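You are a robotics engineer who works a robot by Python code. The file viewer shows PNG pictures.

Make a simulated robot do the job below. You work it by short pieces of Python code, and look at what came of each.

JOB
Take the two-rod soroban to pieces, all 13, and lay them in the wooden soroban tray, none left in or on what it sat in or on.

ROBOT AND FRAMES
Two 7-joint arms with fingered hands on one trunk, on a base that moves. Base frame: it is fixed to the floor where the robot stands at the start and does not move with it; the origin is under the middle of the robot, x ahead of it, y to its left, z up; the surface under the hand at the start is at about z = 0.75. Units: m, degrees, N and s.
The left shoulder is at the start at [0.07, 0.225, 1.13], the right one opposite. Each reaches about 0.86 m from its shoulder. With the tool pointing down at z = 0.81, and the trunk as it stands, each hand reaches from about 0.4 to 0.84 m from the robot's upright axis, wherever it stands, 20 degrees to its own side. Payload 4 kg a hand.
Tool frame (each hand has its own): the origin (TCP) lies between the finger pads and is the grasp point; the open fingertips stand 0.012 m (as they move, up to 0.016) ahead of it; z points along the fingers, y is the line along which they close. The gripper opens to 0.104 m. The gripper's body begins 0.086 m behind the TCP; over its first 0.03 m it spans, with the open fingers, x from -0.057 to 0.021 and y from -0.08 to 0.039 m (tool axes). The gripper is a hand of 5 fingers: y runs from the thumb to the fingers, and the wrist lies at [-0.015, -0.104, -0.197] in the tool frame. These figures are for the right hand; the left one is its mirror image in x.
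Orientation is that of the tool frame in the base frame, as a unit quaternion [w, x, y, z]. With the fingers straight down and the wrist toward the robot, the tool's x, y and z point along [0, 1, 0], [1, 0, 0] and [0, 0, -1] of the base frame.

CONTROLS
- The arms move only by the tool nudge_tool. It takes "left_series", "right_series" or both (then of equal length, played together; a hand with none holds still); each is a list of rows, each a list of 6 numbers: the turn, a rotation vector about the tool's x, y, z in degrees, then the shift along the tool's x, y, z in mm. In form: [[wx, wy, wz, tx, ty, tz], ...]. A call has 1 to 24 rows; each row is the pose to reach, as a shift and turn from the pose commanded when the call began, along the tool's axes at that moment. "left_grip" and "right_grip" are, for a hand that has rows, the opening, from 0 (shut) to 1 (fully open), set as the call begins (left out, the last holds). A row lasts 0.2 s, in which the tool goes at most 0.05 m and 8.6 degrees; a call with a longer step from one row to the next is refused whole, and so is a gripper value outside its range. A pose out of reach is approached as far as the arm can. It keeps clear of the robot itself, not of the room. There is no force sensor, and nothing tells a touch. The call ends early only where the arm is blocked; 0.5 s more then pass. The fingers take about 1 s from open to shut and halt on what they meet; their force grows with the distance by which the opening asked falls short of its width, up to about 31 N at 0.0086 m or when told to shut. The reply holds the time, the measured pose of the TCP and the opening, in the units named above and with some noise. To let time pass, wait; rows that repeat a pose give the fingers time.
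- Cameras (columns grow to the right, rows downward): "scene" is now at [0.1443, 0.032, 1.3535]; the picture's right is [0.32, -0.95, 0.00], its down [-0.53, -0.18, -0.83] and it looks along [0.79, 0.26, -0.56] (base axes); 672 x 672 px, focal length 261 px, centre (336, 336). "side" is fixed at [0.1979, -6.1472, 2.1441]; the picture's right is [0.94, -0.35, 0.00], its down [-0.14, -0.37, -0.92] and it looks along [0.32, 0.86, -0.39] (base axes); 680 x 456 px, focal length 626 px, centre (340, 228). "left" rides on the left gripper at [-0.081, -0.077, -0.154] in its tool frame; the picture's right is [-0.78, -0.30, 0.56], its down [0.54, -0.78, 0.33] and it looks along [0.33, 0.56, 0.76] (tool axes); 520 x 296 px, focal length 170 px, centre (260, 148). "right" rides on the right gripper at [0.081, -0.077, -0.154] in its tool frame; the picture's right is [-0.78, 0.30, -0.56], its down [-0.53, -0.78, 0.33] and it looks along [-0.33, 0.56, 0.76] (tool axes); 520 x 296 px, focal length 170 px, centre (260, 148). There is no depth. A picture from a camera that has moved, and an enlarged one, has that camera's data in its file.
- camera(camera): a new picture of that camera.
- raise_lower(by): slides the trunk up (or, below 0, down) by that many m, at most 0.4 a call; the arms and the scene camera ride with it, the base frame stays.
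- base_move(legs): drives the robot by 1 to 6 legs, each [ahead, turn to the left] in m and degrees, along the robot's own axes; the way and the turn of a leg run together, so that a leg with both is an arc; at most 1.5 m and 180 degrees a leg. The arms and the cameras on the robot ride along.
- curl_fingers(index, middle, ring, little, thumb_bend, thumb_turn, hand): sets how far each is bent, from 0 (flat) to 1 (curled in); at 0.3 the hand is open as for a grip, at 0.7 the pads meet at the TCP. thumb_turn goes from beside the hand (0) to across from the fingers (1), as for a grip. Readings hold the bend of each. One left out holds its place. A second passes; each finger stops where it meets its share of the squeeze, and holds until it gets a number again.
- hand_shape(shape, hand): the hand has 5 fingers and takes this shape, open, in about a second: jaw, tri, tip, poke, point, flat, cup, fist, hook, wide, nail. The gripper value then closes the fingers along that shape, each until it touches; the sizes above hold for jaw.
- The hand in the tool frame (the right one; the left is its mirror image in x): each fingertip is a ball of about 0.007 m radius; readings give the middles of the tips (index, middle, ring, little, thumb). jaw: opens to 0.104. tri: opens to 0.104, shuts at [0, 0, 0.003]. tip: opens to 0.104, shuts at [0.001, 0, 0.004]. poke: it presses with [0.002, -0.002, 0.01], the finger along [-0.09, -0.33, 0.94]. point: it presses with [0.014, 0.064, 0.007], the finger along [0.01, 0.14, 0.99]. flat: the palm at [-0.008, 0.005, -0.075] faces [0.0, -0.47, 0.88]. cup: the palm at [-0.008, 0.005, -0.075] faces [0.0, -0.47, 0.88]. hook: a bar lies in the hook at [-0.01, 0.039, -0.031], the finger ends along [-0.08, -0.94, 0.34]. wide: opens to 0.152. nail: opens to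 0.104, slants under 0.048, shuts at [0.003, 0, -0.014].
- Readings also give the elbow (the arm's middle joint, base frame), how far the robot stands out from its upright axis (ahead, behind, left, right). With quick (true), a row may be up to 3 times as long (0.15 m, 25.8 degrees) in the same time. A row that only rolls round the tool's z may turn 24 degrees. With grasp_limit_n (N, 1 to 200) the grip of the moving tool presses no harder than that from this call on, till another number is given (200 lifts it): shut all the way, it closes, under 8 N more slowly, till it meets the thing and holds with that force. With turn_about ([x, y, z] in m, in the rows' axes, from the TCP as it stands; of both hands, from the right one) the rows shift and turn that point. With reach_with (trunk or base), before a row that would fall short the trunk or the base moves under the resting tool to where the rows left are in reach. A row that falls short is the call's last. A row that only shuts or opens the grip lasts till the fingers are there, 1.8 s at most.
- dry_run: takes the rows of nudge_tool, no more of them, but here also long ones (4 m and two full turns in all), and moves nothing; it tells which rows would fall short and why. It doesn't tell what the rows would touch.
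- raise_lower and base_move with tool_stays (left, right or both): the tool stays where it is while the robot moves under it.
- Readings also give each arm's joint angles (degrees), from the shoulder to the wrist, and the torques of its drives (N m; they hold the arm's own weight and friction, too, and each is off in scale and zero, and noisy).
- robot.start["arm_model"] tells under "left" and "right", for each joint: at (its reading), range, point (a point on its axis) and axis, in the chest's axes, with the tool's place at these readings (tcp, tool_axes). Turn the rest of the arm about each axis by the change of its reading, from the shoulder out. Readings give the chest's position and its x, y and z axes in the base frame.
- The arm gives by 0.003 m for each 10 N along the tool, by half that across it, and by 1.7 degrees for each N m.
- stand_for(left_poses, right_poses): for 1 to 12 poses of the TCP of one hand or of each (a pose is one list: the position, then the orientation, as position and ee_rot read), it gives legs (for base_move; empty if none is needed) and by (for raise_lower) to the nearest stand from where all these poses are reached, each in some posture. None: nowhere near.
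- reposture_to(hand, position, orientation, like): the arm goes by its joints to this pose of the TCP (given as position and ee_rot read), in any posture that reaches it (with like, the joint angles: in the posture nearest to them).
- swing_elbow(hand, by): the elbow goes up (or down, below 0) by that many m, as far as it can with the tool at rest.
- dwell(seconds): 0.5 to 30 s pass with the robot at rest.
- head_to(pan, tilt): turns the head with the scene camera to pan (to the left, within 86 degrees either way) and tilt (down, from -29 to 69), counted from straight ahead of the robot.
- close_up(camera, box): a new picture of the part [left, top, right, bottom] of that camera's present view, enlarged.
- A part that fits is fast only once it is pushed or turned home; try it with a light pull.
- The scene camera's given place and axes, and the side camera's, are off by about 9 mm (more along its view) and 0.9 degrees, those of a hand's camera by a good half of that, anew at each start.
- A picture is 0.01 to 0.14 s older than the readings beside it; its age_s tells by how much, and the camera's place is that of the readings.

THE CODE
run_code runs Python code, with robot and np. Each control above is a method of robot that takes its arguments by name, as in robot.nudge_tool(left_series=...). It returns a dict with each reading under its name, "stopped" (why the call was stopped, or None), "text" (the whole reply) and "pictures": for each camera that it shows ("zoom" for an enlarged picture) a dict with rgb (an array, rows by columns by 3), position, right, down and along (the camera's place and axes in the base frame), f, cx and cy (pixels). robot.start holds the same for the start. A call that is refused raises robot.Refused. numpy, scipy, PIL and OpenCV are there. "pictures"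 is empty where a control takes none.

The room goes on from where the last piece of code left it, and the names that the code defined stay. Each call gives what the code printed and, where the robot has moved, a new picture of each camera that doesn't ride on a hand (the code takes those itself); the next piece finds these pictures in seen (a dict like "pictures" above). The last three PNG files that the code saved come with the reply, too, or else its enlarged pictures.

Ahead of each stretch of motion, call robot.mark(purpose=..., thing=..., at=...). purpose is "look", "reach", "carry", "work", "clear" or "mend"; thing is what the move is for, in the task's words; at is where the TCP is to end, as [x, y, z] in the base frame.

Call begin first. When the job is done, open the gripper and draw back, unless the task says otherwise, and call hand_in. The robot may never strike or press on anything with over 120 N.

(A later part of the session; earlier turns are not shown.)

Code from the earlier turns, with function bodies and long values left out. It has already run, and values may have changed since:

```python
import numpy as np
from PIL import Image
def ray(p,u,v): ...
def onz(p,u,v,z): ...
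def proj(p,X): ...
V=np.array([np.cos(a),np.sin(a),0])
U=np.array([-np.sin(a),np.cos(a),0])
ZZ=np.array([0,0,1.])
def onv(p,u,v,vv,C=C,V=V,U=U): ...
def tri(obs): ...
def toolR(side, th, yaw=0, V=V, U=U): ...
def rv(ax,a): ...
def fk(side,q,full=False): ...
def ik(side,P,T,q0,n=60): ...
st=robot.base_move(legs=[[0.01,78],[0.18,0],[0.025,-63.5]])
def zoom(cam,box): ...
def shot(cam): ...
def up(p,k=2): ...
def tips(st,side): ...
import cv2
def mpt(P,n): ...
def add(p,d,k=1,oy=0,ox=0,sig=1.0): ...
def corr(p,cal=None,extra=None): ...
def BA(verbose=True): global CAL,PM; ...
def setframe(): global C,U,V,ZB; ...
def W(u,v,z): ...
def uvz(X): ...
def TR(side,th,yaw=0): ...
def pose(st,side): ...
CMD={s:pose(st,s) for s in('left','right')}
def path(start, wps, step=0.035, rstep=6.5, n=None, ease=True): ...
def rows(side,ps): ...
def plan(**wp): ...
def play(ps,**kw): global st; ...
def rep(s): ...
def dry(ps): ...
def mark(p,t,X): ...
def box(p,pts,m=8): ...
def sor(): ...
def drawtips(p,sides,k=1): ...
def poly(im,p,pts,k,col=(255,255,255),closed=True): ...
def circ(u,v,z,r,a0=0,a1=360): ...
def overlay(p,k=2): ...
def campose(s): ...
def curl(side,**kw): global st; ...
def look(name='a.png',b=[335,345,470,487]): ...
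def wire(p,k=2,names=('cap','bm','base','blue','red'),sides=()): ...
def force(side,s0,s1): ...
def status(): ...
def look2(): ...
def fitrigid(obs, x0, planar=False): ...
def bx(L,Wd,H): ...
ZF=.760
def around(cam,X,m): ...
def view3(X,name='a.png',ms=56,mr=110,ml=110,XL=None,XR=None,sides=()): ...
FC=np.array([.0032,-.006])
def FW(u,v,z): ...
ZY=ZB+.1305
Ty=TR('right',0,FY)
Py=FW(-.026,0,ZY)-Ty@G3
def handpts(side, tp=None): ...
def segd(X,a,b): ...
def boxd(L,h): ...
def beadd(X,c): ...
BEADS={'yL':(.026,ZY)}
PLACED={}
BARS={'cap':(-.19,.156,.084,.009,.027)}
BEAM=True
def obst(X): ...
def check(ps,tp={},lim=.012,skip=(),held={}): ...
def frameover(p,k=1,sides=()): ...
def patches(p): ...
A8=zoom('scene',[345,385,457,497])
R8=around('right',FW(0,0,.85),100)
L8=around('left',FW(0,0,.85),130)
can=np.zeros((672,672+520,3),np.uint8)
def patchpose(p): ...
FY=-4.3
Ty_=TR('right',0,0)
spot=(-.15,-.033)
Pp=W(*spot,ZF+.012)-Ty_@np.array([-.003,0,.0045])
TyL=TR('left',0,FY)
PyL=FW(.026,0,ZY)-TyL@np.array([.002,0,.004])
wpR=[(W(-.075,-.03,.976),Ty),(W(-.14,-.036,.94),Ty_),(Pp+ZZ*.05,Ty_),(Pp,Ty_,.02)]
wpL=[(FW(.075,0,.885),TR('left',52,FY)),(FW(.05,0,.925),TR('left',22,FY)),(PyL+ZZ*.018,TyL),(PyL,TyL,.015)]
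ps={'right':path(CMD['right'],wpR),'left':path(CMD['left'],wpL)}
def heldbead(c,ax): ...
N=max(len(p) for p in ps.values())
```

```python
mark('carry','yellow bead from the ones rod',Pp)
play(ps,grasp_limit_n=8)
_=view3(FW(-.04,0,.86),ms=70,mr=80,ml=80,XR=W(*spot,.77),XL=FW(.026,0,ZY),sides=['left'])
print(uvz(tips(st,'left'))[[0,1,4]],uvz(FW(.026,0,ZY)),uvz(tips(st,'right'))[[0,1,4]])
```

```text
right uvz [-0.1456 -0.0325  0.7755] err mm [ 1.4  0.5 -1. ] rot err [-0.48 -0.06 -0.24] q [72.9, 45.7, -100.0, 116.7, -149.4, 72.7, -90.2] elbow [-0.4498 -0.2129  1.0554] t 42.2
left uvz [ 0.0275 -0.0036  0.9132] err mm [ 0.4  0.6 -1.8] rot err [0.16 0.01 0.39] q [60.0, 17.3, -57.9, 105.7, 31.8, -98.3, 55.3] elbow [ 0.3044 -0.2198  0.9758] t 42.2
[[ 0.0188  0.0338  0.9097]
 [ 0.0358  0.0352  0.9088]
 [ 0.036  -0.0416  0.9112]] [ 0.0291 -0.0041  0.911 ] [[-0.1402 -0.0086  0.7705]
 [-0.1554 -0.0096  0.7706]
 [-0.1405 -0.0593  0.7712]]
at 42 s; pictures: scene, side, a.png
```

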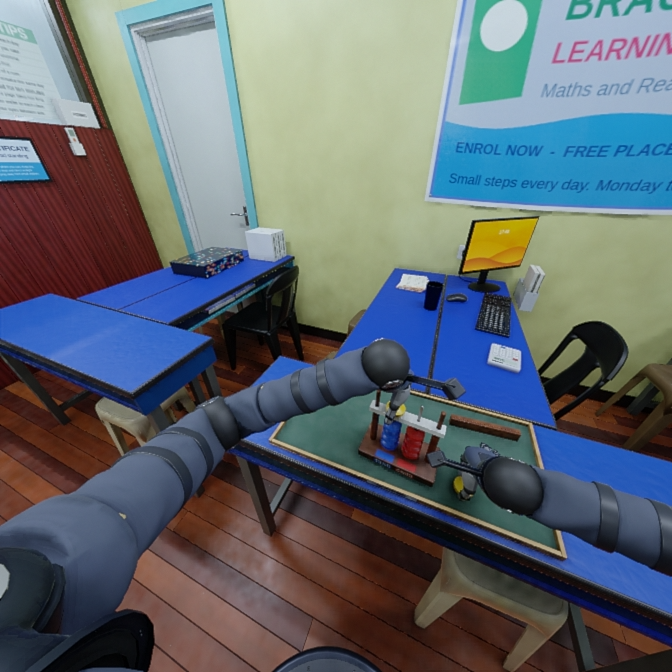

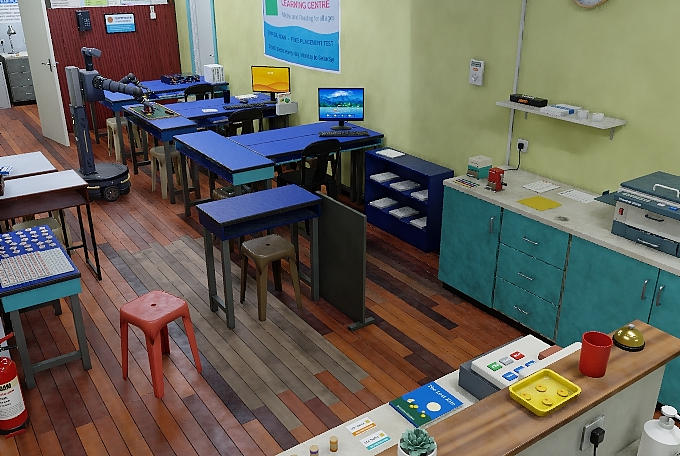

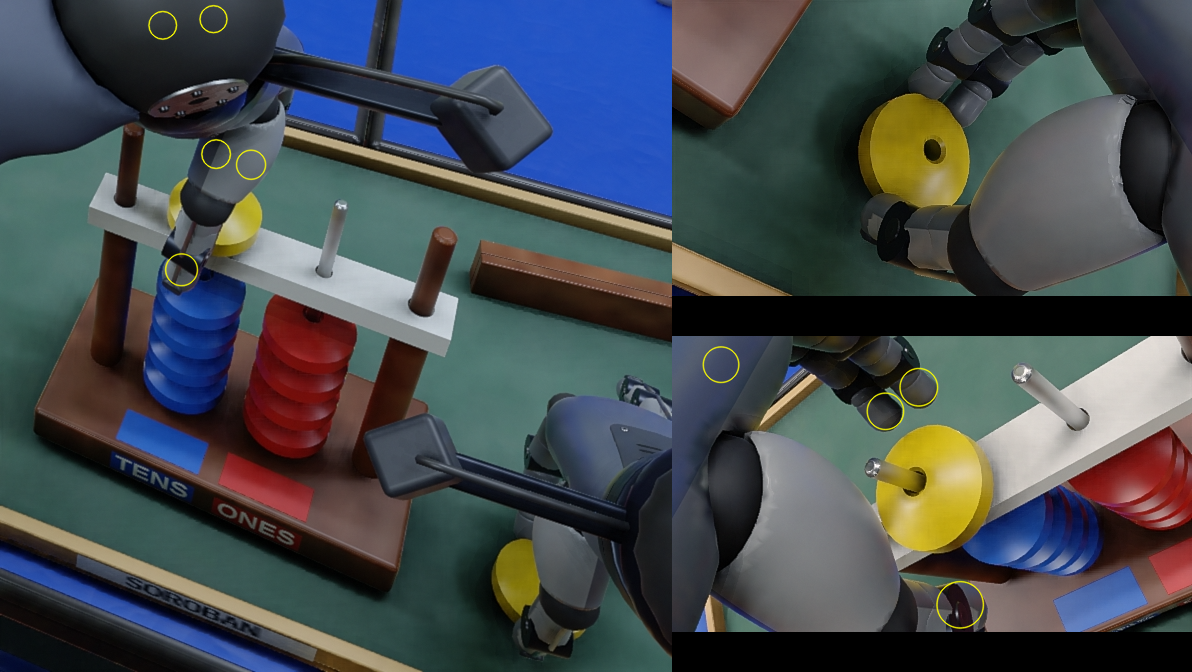

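```python
mark('clear','yellow bead from the ones rod',CMD['right'][0])
curl('right',index=.45,middle=0,thumb_bend=.46);PLACED['yR']=spot
mark('work','yellow bead on the tens rod',PyL+ZZ*.056)
curl('left',index=.62,middle=.62,thumb_bend=.565)
assert .030<st['left_opening']<.046
play(plan(left=[(PyL+ZZ*.056,TyL,.014)]))
del BEADS['yL']
print(st['left_opening'],st['left_fingertips'],st['right_fingertips'])
_=view3(FW(-.04,0,.88),ms=70,mr=80,ml=80,XR=W(*spot,.77),XL=FW(.026,0,ZY+.055),sides=['left'])
def remeasure(apply=True,p=None):
    global FC,FY
    p=p or around('scene',FW(0,-.03,ZB),45);b,r=patchpose(p)
    if b is None or r is None: print('patch not found',b,r);return False
    m=(b+r)/2-PREF;dy=-np.degrees(np.arctan2(b[1]-r[1],b[0]-r[0]))-YREF
    # shift of the frame centre
    a=np.radians(dy);c0=np.array([PREF[0]*np.cos(a)+PREF[1]*np.sin(a),-PREF[0]*np.sin(a)+PREF[1]*np.cos(a)])
    d=(b+r)/2-c0;X=uvz(FW(d[0],d[1],0))[:2]
    print('frame moved mm',np.round(1000*(X-FC),1),'deg',round(dy,2))
    if apply: FC=X;FY+=dy
    return True
b,r=patchpose(A8);PREF=(b+r)/2;YREF=-np.degrees(np.arctan2(b[1]-r[1],b[0]-r[0]));print(PREF,YREF)
remeasure(False)
```

```text
right stopped None bend [0.46, 0.41, 0.0, 0.0, 0.53, 0.98] open 0.0631 t 43.5
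 tips [[0.0056, 0.0382, 0.0038], [-0.0103, 0.0431, 0.0071], [-0.0326, 0.0982, -0.0235], [-0.0545, 0.0775, -0.038], [0.0029, -0.0395, 0.0033]]
 uvz [[-0.1403, 0.0058, 0.7717], [-0.1563, 0.0106, 0.7685], [-0.1427, -0.0719, 0.7723]]
left stopped None bend [0.55, 0.55, 0.0, 0.03, 0.58, 1.0] open 0.0388 t 44.8
 tips [[-0.0067, 0.0258, 0.0046], [0.0109, 0.0256, 0.0049], [0.0332, 0.1008, -0.0268], [0.0517, 0.0738, -0.0329], [0.0031, -0.0285, 0.0042]]
 uvz [[0.0192, 0.0217, 0.9088], [0.0368, 0.0227, 0.9085], [0.0327, -0.0318, 0.9092]]
left uvz [ 0.029  -0.0027  0.9717] err mm [1.8 1.5 0.7] rot err [0.16 0.01 0.39] q [66.2, 15.7, -54.8, 105.3, 37.0, -103.8, 54.7] elbow [ 0.2996 -0.2026  1.0117] t 46.7
0.0381 [[-0.0054, 0.0253, 0.0048], [0.0119, 0.024, 0.0044], [0.0332, 0.1008, -0.0268], [0.0532, 0.0748, -0.034], [0.0026, -0.0282, 0.0025]] [[0.0059, 0.0393, 0.004], [-0.011, 0.1008, -0.0139], [-0.0326, 0.0982, -0.0235], [-0.0545, 0.0775, -0.038], [0.0069, -0.0531, 0.002]]
[-0.0006 -0.035 ] -0.5660207589308296
frame moved mm [-0.2 -0.2] deg -0.29
at 47 s; pictures: scene, side, a.png
```

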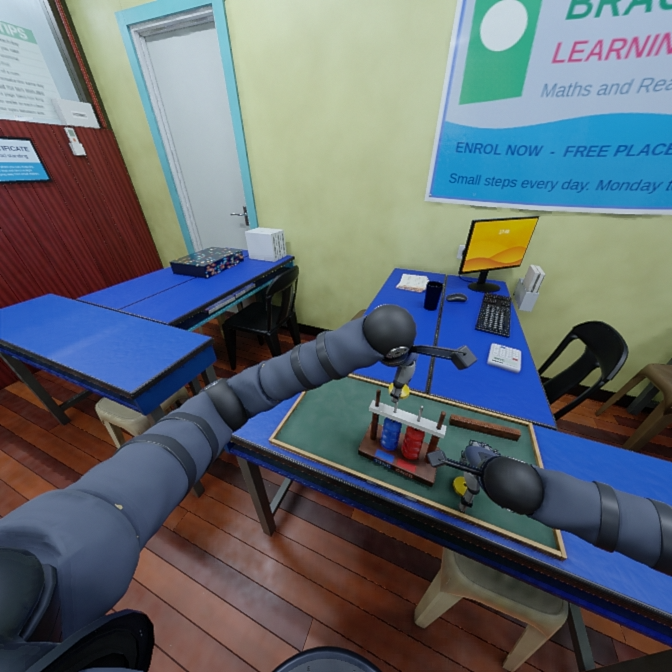

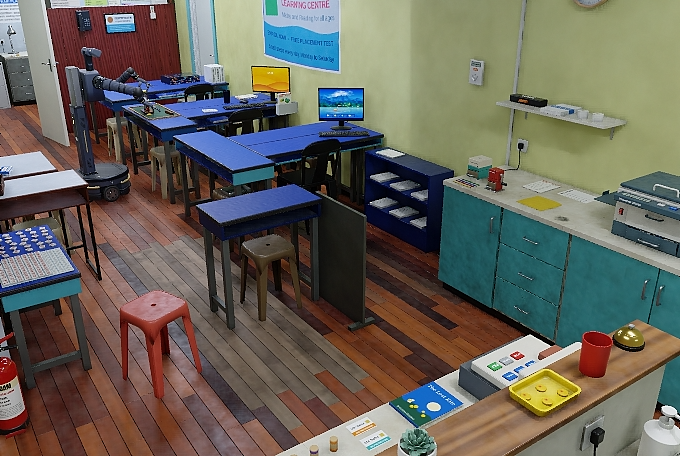

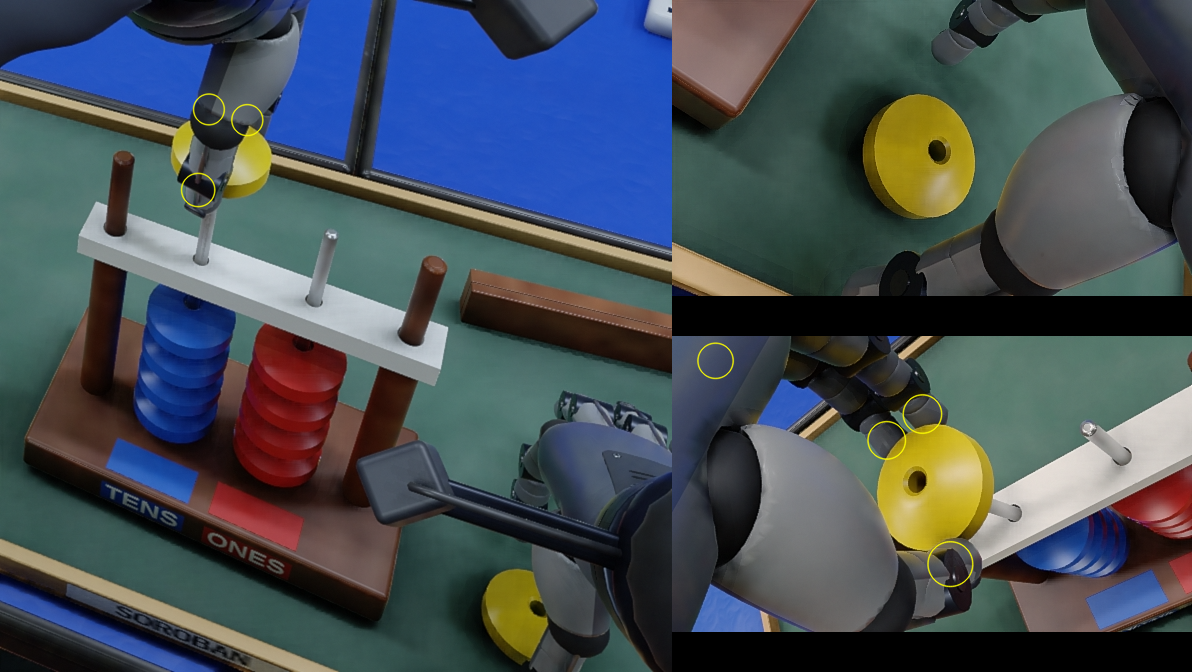

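```python
print(st['right_bend'],st['right_opening'],st['right_shape'],uvz(tips(st,'right')))
_=view3(tips(st,'right')[4],ms=30,mr=70,ml=60,sides=['right'])
```

```text
[0.45, 0.04, 0.0, 0.0, 0.33, 1.0] 0.0774 fingers [[-0.1405  0.0072  0.7715]
 [-0.1574  0.0686  0.7895]
 [-0.179   0.066   0.7992]
 [-0.2008  0.0453  0.8138]
 [-0.1394 -0.0852  0.7734]]
at 47 s; pictures: a.png
```

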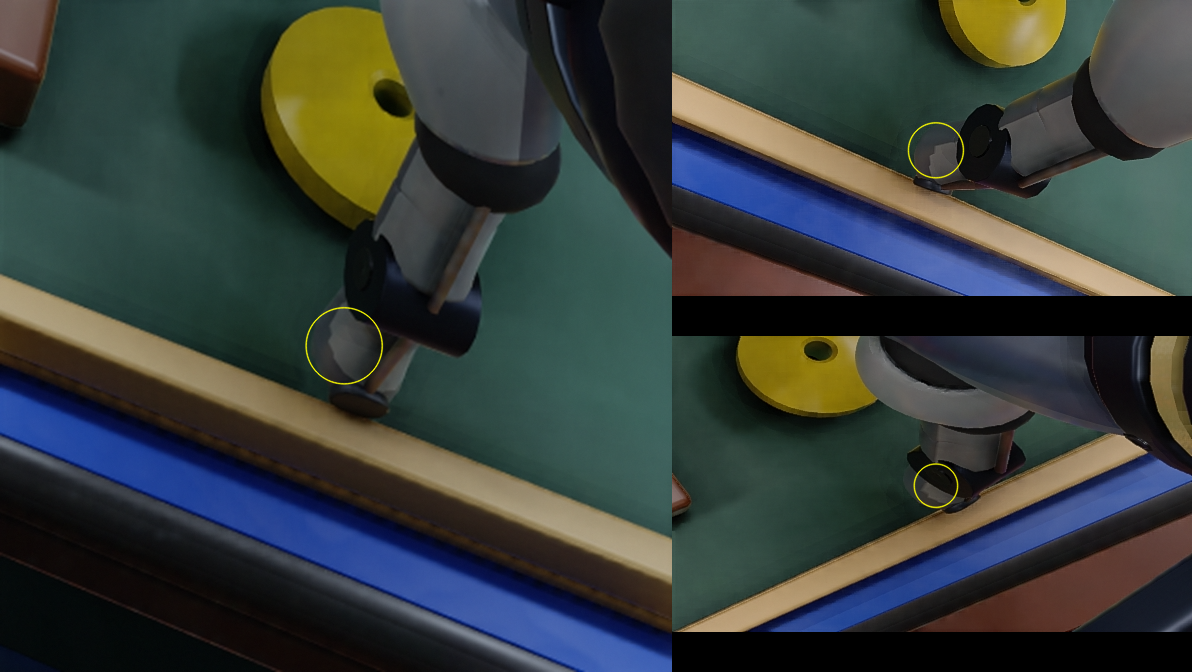

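```python
spotL=(.155,-.028);TyL_=TR('left',0,0)
PpL=W(*spotL,ZF+.0125)-TyL_@np.array([.003,0,.004])
wpL=[(W(.08,-.022,.978),TyL),(W(.145,-.03,.94),TyL_),(PpL+ZZ*.05,TyL_),(PpL,TyL_,.02)]
wpR=[(W(-.148,-.029,.81),TR('right',8,0),.025),(W(-.14,-.02,.86),TR('right',35,FY)),(FW(-.115,0,.875),TR('right',60,FY))]
ps=plan(left=wpL,right=wpR)
check(ps,held={'left':heldbead(np.array([.003,0,.004]),[0,0,1])});dry(ps)
mark('carry','yellow bead from the tens rod',PpL)
play(ps,grasp_limit_n=8)
print(st['right_bend'],st['right_fingertips'],uvz(tips(st,'left'))[[0,1,4]])
_=view3(FW(0,0,.84),ms=85,mr=110,ml=80,XL=W(*spotL,.77),sides=['right'])
```

```text
clearances mm: [('l', 'floor', np.float64(1.5), 'held', 11), ('r', 'rim', np.float64(7.9), 'thumb', 0)]
hand-hand min 0.108 0
{'left': 12, 'right': 12} every row is in reach
left fingertips at the last pose, as now bent (base frame): [[0.539, 0.504, 0.771], [0.533, 0.522, 0.771], [0.602, 0.561, 0.803], [0.573, 0.574, 0.81], [0.485, 0.499, 0.773]]
right fingertips at the last pose, as now bent (base frame): [[0.628, 0.264, 0.879], [0.692, 0.251, 0.873], [0.692, 0.231, 0.859], [0.675, 0.205, 0.848], [0.536, 0.247, 0.88]]
left uvz [ 0.1533 -0.0281  0.776 ] err mm [ 1.3 -0.1 -0.5] rot err [0.3  0.2  0.17] q [39.5, 37.4, -56.1, 110.7, 23.8, -78.5, 53.7] elbow [ 0.4037 -0.3313  0.9278] t 49.6
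right uvz [-0.1132 -0.0156  0.8755] err mm [-1.7 -1.   0.5] rot err [ 0.11  0.01 -0.01] q [48.9, 64.4, -73.8, 116.4, -155.9, 16.4, -64.8] elbow [-0.5245 -0.3149  1.0294] t 49.6
[0.45, 0.0, 0.0, 0.0, 0.16, 1.0] [[0.0059, 0.0393, 0.004], [-0.0115, 0.1092, -0.0225], [-0.0326, 0.0982, -0.0235], [-0.0545, 0.0775, -0.038], [0.0077, -0.0586, 0.0001]] [[ 0.1481 -0.0028  0.7711]
 [ 0.1653 -0.0041  0.7716]
 [ 0.1559 -0.0563  0.7736]]
at 50 s; pictures: scene, side, a.png
```

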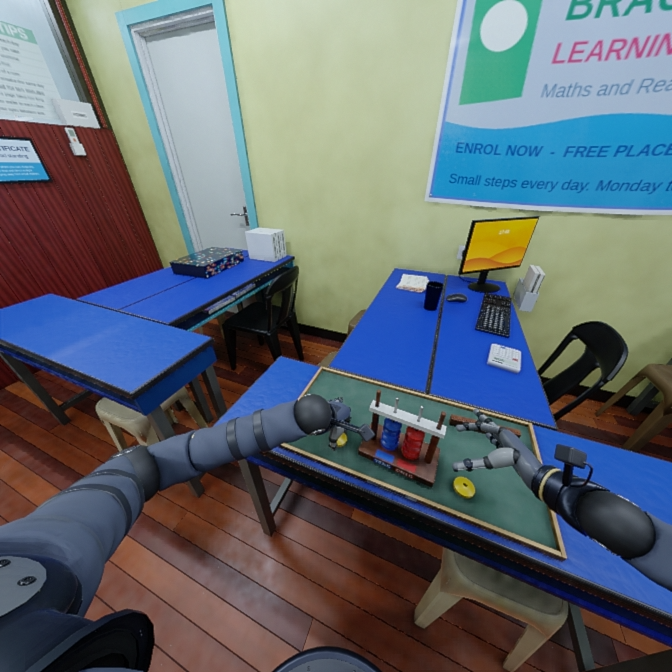

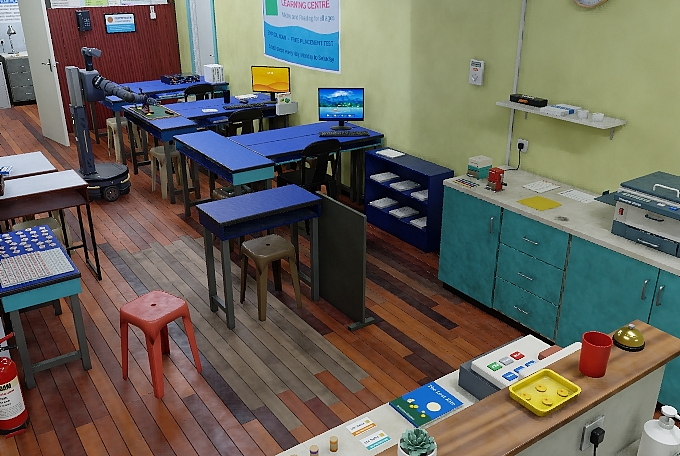

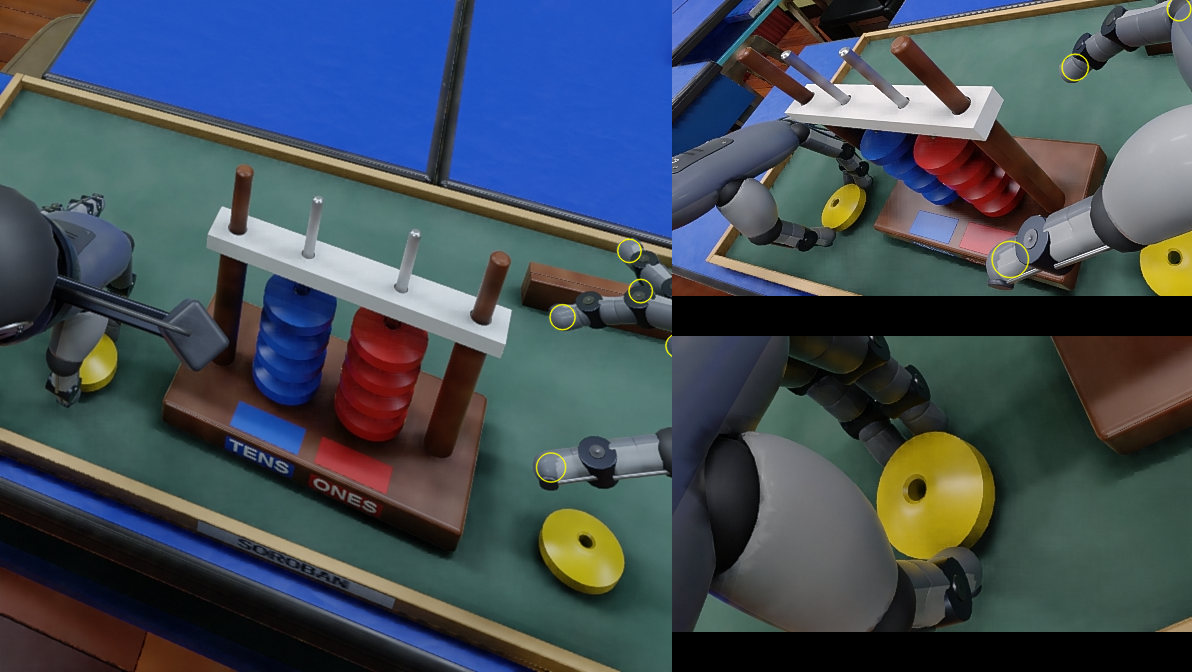

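```python
mark('clear','yellow bead from the tens rod',CMD['left'][0])
curl('left',index=.48,middle=.48,thumb_bend=.49);PLACED['yL']=spotL
remeasure()
Tb=TR('left',0,FY);ZBM=ZB+.1128;Pb=FW(0,0,ZBM)-Tb@np.array([.001,0,.0035])
wp=[(W(.152,-.028,.83),TyL_),(W(.125,-.022,.94),Tb),(W(.05,-.008,.972),Tb),(Pb+ZZ*.045,Tb),(Pb,Tb,.018)]
ps=plan(left=wp);check(dict(ps,right=[CMD['right']]));dry(ps)
mark('reach','white beam',Pb)
play(ps,grasp_limit_n=10)
print(uvz(tips(st,'left'))[[0,1,4]],uvz(FW(0,0,ZBM)))
_=view3(FW(0,0,.88),ms=56,mr=80,ml=80,sides=['left'])
```

```text
left stopped None bend [0.48, 0.48, 0.0, 0.0, 0.58, 1.0] open 0.0562 t 50.9
 tips [[-0.0067, 0.036, 0.0038], [0.0109, 0.0346, 0.0036], [0.0332, 0.1008, -0.0268], [0.0532, 0.0747, -0.035], [0.0021, -0.0346, 0.0032]]
 uvz [[0.1468, 0.0078, 0.7724], [0.1644, 0.0064, 0.7727], [0.1554, -0.0628, 0.7732]]
frame moved mm [-0.1 -0.2] deg -0.4
clearances mm: [('l', 'p_yL', np.float64(9.3), 'thumb', 0)]
hand-hand min 0.088 13
{'left': 14} every row is in reach
left fingertips at the last pose, as now bent (base frame): [[0.607, 0.364, 0.892], [0.604, 0.38, 0.892], [0.664, 0.413, 0.923], [0.636, 0.428, 0.931], [0.536, 0.36, 0.893]]
left uvz [ 0.0035 -0.0042  0.895 ] err mm [ 1.4  2.1 -1.8] rot err [0.16 0.01 0.06] q [59.2, 14.3, -60.8, 103.6, 29.2, -96.7, 57.0] elbow [ 0.2882 -0.2189  0.9717] t 54.1
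[[-0.0061  0.0312  0.8912]
 [ 0.0115  0.0312  0.8914]
 [ 0.0086 -0.0403  0.8912]] [ 0.0031 -0.0062  0.8933]
at 54 s; pictures: scene, side, a.png
```

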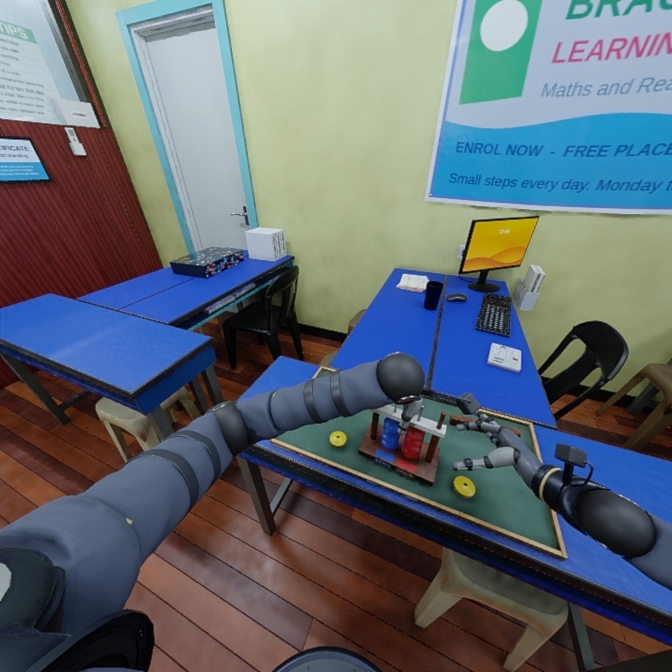

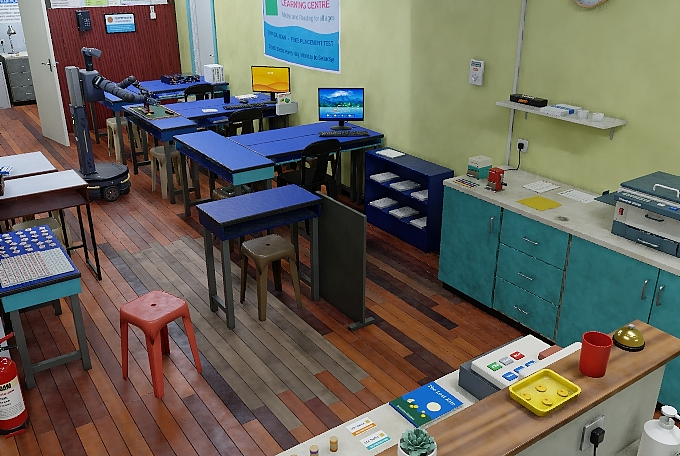

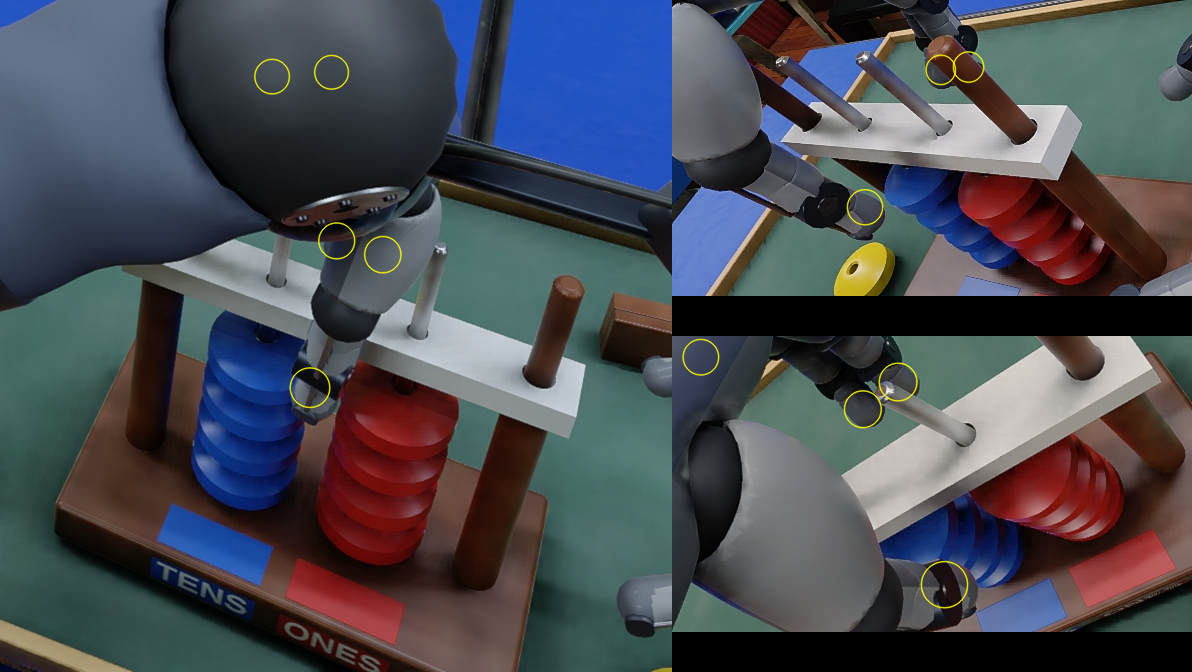

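```python
P,T=campose('left');e=uvz(P)-uvz(CMD['left'][0]);print(e*1000)
if e[2]<-.002:
    Pb=Pb+ZZ*.002;play({'left':[(Pb,Tb)]})
mark('work','white beam',Pb+ZZ*.07)
curl('left',index=.70,middle=.70,thumb_bend=.63)
_=view3(FW(0,0,.88),'b.png',ms=56,mr=80,ml=80,sides=['left'])
stG=st
assert .016<st['left_opening']<.027
play({'left':[(Pb+ZZ*z,Tb) for z in(.004,.011,.02,.03)]})
print(force('left',stG,st),st['left_opening'],st['left_fingertips'])
remeasure(False)
_=view3(FW(0,0,.88),ms=56,mr=100,ml=90,sides=['left'])
```

```text
[ 0.7257  0.9998 -1.2742]
left stopped None bend [0.53, 0.54, 0.0, 0.0, 0.63, 1.0] open 0.0299 t 55.4
 tips [[-0.008, 0.0268, 0.0071], [0.0126, 0.025, 0.0069], [0.0333, 0.0973, -0.024], [0.0541, 0.0773, -0.0368], [-0.0006, -0.0179, 0.0027]]
 uvz [[-0.0067, 0.0217, 0.8883], [0.014, 0.0216, 0.8885], [0.0043, -0.0223, 0.8927]]
Traceback (most recent call last):
  File "code37", line 9, in <module>
    assert .016<st['left_opening']<.027
           ^^^^^^^^^^^^^^^^^^^^^^^^^^^^
AssertionError
at 55 s; pictures: scene, side, b.png
```

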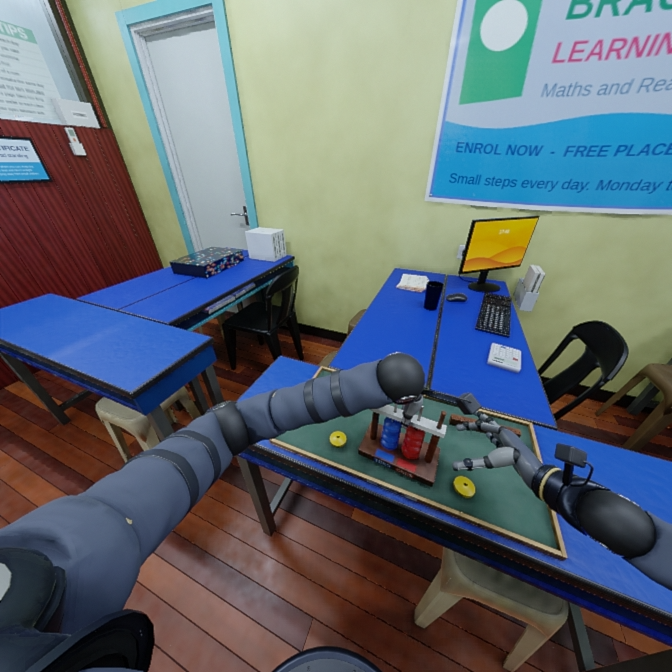

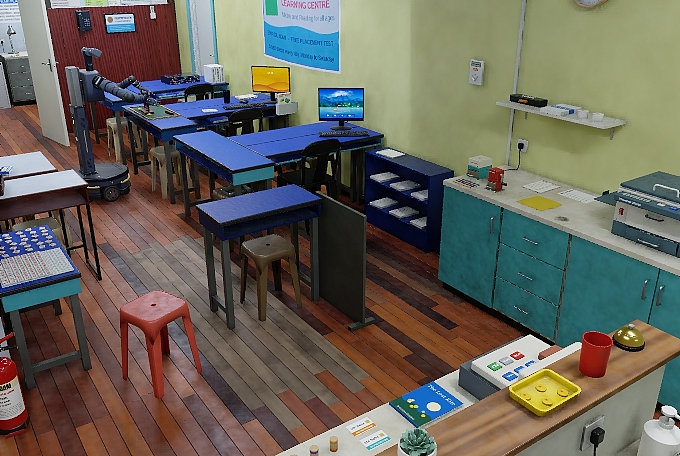

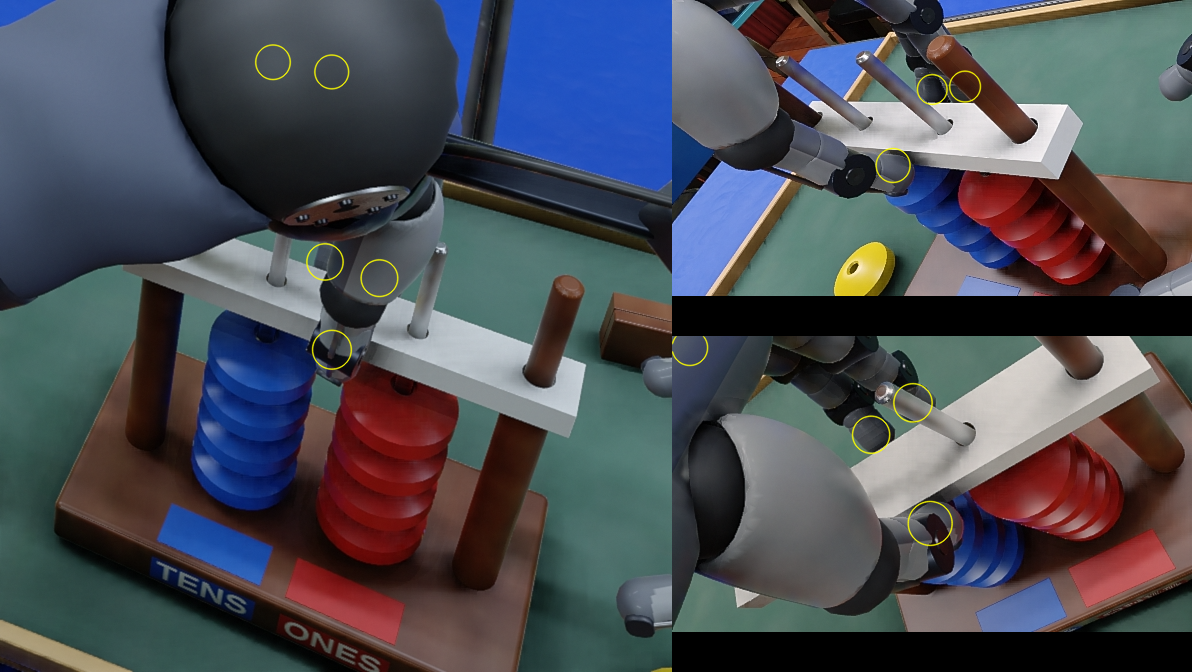

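```python
Pb=Pb+ZZ*.0015
play({'left':[(Pb,Tb)]*4})
print(st['left_opening'],st['left_bend'],st['left_fingertips'],uvz(tips(st,'left'))[[0,1,4]])
_=view3(FW(0,0,.88),ms=56,mr=80,ml=80,sides=['left'])
```

```text
left uvz [ 0.0017 -0.0051  0.8968] err mm [-0.3  1.2 -1.5] rot err [ 0.17 -0.15  0.06] q [59.3, 14.4, -60.7, 103.7, 29.3, -96.8, 56.9] elbow [ 0.2874 -0.2194  0.9715] t 56.5
0.021 [0.6, 0.61, 0.0, 0.0, 0.5, 1.0] [[-0.0071, 0.0161, 0.0056], [0.012, 0.0166, 0.0055], [0.0333, 0.0973, -0.024], [0.0529, 0.0768, -0.0363], [-0.0021, -0.0193, 0.003]] [[-0.0066  0.0104  0.8912]
 [ 0.0124  0.0124  0.8914]
 [ 0.0012 -0.0245  0.8937]]
at 57 s; pictures: scene, side, a.png
```

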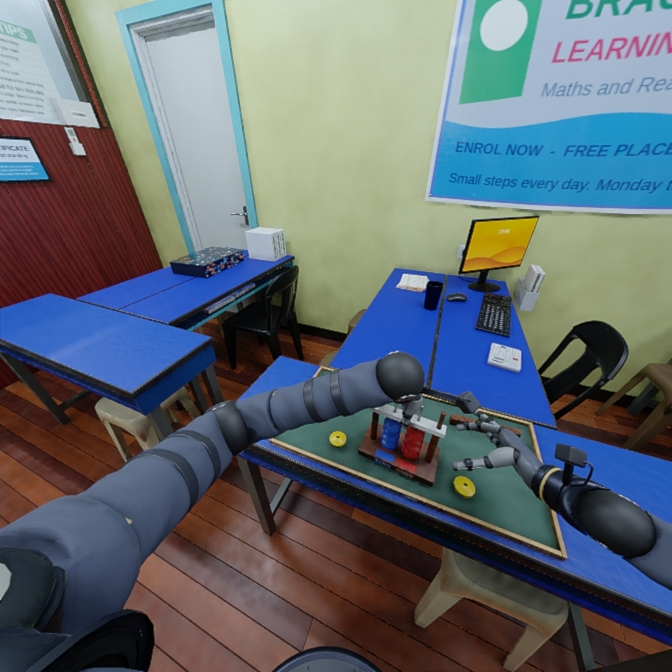

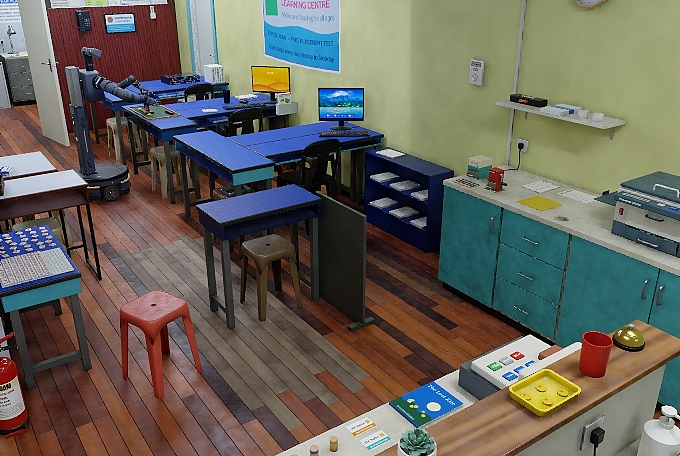

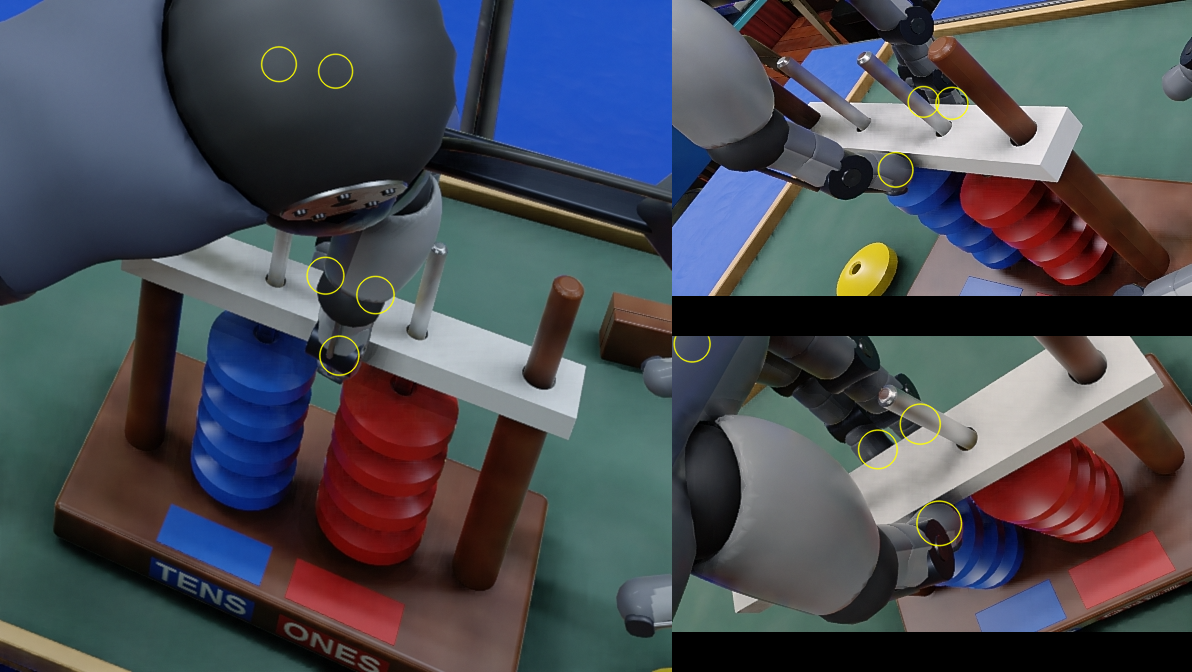

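```python
stG=st
play({'left':[(Pb+ZZ*z,Tb) for z in(.003,.009,.017,.025)]})
print(force('left',stG,st),st['left_opening'],st['left_fingertips'])
remeasure(False)
_=view3(FW(0,0,.88),ms=56,mr=100,ml=90,sides=['left'])
```

```text
left uvz [ 0.0034 -0.0047  0.9224] err mm [ 1.3  1.6 -0.9] rot err [ 0.17 -0.15  0.06] q [61.7, 13.5, -58.8, 103.9, 31.3, -99.6, 56.3] elbow [ 0.2882 -0.2092  0.9844] t 57.7
[-0.6 -0.7 -0.5] 0.021 [[-0.0071, 0.0161, 0.0056], [0.012, 0.0158, 0.0059], [0.0333, 0.0973, -0.024], [0.0526, 0.0745, -0.0349], [-0.0021, -0.0193, 0.003]]
frame moved mm [-0.  0.] deg 0.13
at 58 s; pictures: scene, side, a.png
```

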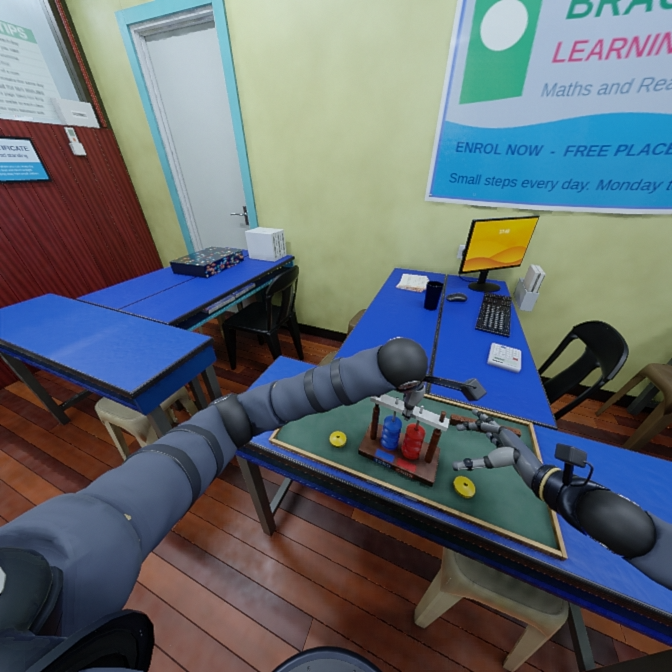

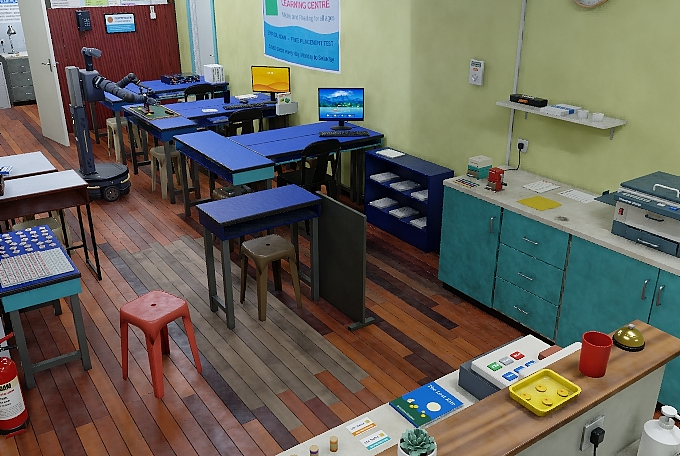

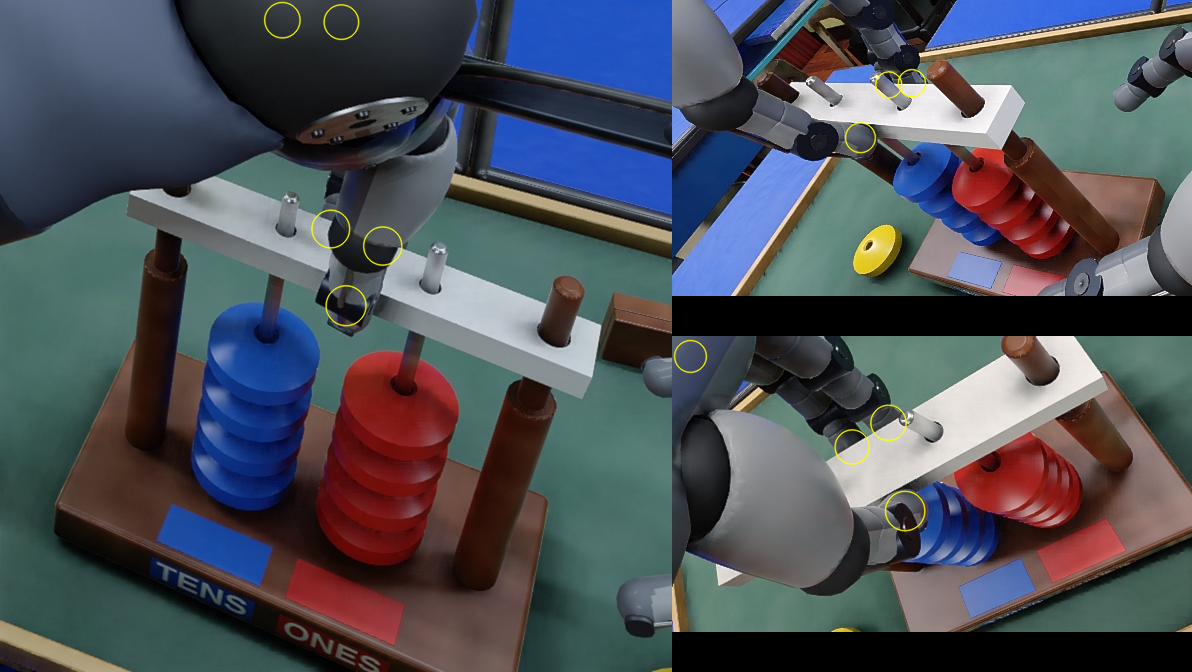

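```python
BEAM=False
Pq=W(.195,.16,ZF+.014)
wp=[(Pb+ZZ*.062,Tb,.016),(Pb+ZZ*.082+V*.02+U*.005,Tb,.025),(W(.14,.125,.955),TyL_),(Pq+ZZ*.06,TyL_),(Pq,TyL_,.02)]
ps=plan(left=wp)
hb=np.array([[x,y,.0035,.0062] for x in np.linspace(-.078,.078,27) for y in(-.006,.006)])
print(np.array([uvz(p[0]) for p in ps['left']]))
check({'left':ps['left'][4:]},held={'left':hb});dry(ps)
```

```text
[[ 0.0021 -0.0063  0.9298]
 [ 0.0021 -0.0063  0.9425]
 [ 0.0021 -0.0063  0.9579]
 [ 0.0047  0.0064  0.9772]
 [ 0.0148  0.0257  0.9799]
 [ 0.0369  0.0481  0.9775]
 [ 0.0665  0.0725  0.9733]
 [ 0.0981  0.0958  0.9675]
 [ 0.126   0.1154  0.9604]
 [ 0.1459  0.129   0.9509]
 [ 0.1639  0.1407  0.927 ]
 [ 0.1803  0.151   0.8927]
 [ 0.1916  0.158   0.8573]
 [ 0.195   0.16    0.83  ]
 [ 0.195   0.16    0.8088]
 [ 0.195   0.16    0.79  ]
 [ 0.195   0.16    0.7785]
 [ 0.195   0.16    0.774 ]]
clearances mm: [('l', 'floor', np.float64(1.1), 'f1', 13)]
{'left': 18} every row is in reach
left fingertips at the last pose, as now bent (base frame): [[0.702, 0.589, 0.768], [0.697, 0.607, 0.768], [0.771, 0.648, 0.798], [0.745, 0.662, 0.809], [0.667, 0.585, 0.771]]
at 58 s; pictures: scene, side
```

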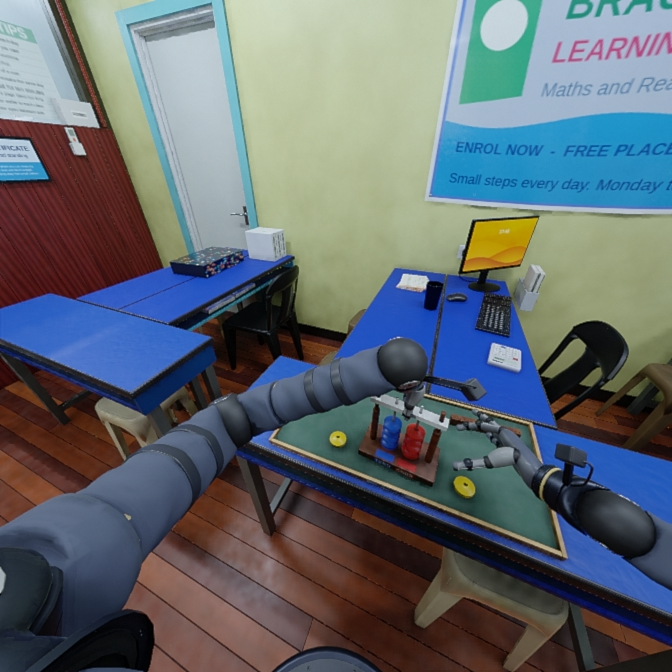

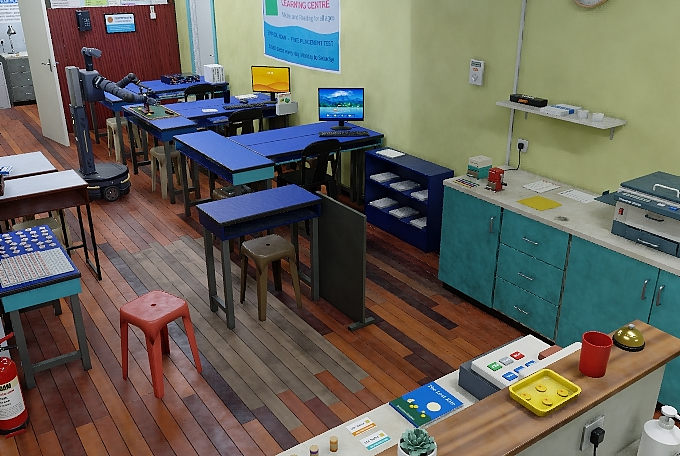

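```python
up1=[(Pb+ZZ*z,Tb) for z in(.033,.046,.06,.072)]
rest=path(up1[-1],[(Pb+ZZ*.084+V*.025+U*.01,Tb,.025),(W(.14,.125,.955),TyL_),(Pq+ZZ*.06,TyL_),(Pq,TyL_,.02)])
mark('carry','white beam',Pq)
play({'left':up1+rest})
print(st['left_opening'],uvz(tips(st,'left'))[[0,1,4]])
_=view3(W(.195,.16,.77),ms=56,mr=60,ml=130)
```

```text
left uvz [0.1962 0.1591 0.7732] err mm [ 1.2 -0.9 -0.8] rot err [0.16 0.02 0.34] q [57.0, 20.7, -53.9, 60.4, 35.2, -59.3, 29.2] elbow [ 0.3253 -0.2325  0.9684] t 62.0
0.021 [[0.1902 0.1741 0.7671]
 [0.2083 0.1745 0.7678]
 [0.1941 0.1388 0.7703]]
at 62 s; pictures: scene, side, a.png
```

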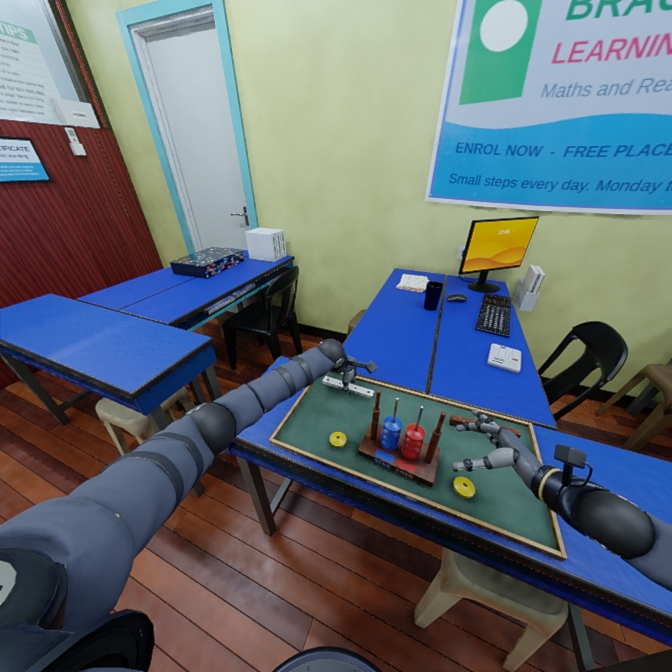

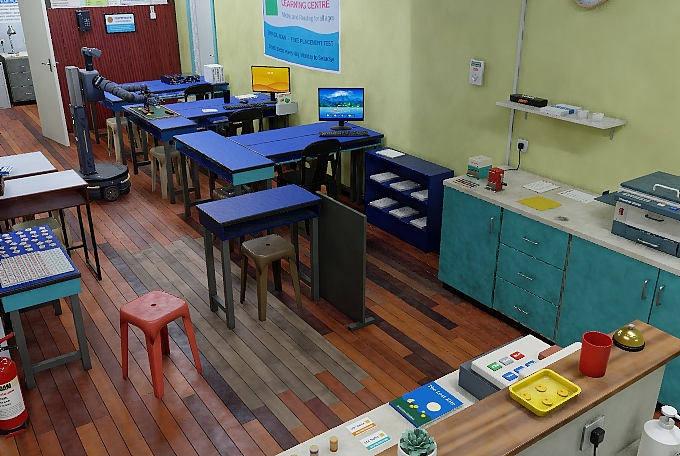

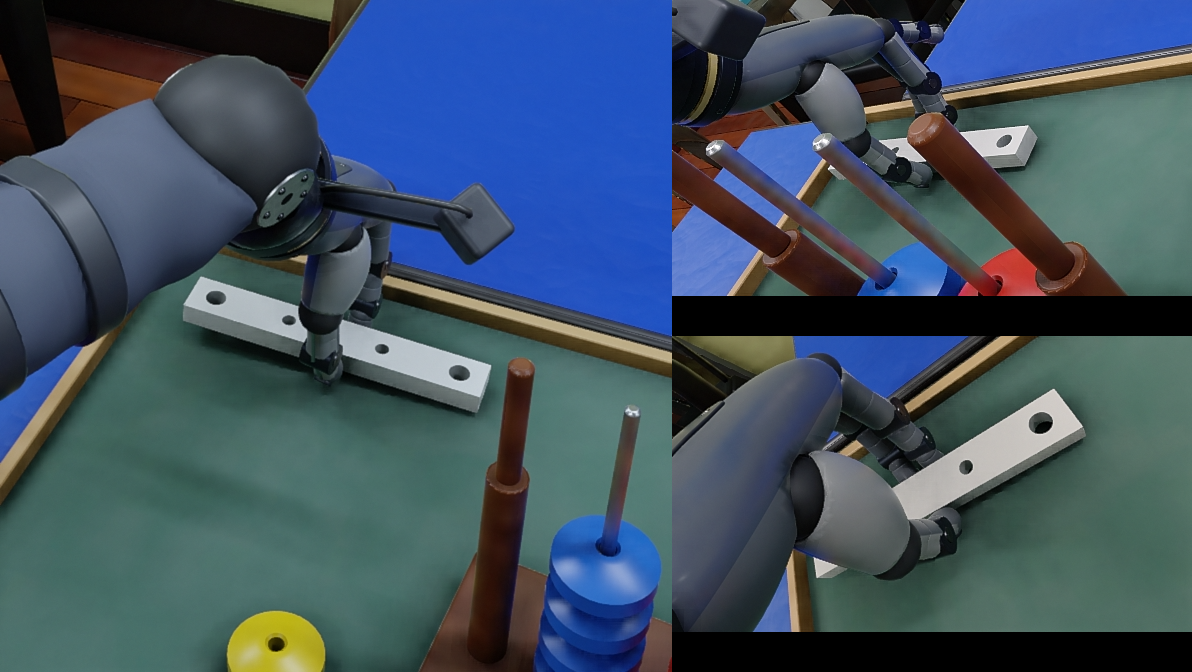

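```python
mark('clear','white beam',Pq)
curl('left',index=.52,middle=.52,thumb_bend=.52);BARS['beam']=(.196,.159,.082,.012,.012)
mark('reach','red beads',FW(-.026,0,ZB+.078))
curl('right',index=.46,thumb_bend=.47)
_=view3(W(.0,.05,.80),ms=110,mr=120,ml=130,XL=W(.195,.16,.77),XR=FW(-.09,0,.86),sides=['right'])
```

```text
left stopped None bend [0.54, 0.55, 0.0, 0.0, 0.51, 0.99] open 0.0422 t 63.3
 tips [[-0.0057, 0.0262, 0.005], [0.0118, 0.0258, 0.0034], [0.0333, 0.0973, -0.024], [0.0532, 0.0754, -0.0358], [-0.0015, -0.031, 0.0038]]
 uvz [[0.1915, 0.1851, 0.7692], [0.209, 0.1846, 0.7708], [0.1954, 0.1279, 0.7704]]
right stopped None bend [0.46, 0.0, 0.0, 0.0, 0.31, 1.0] open 0.0844 t 64.6
 tips [[0.006, 0.0389, 0.0043], [-0.0118, 0.1058, -0.0194], [-0.0326, 0.0982, -0.0235], [-0.0545, 0.0775, -0.038], [0.0009, -0.0594, 0.001]]
 uvz [[-0.1083, 0.0234, 0.8777], [-0.1425, 0.088, 0.8742], [-0.1065, -0.075, 0.8748]]
at 65 s; pictures: scene, side, a.png
```

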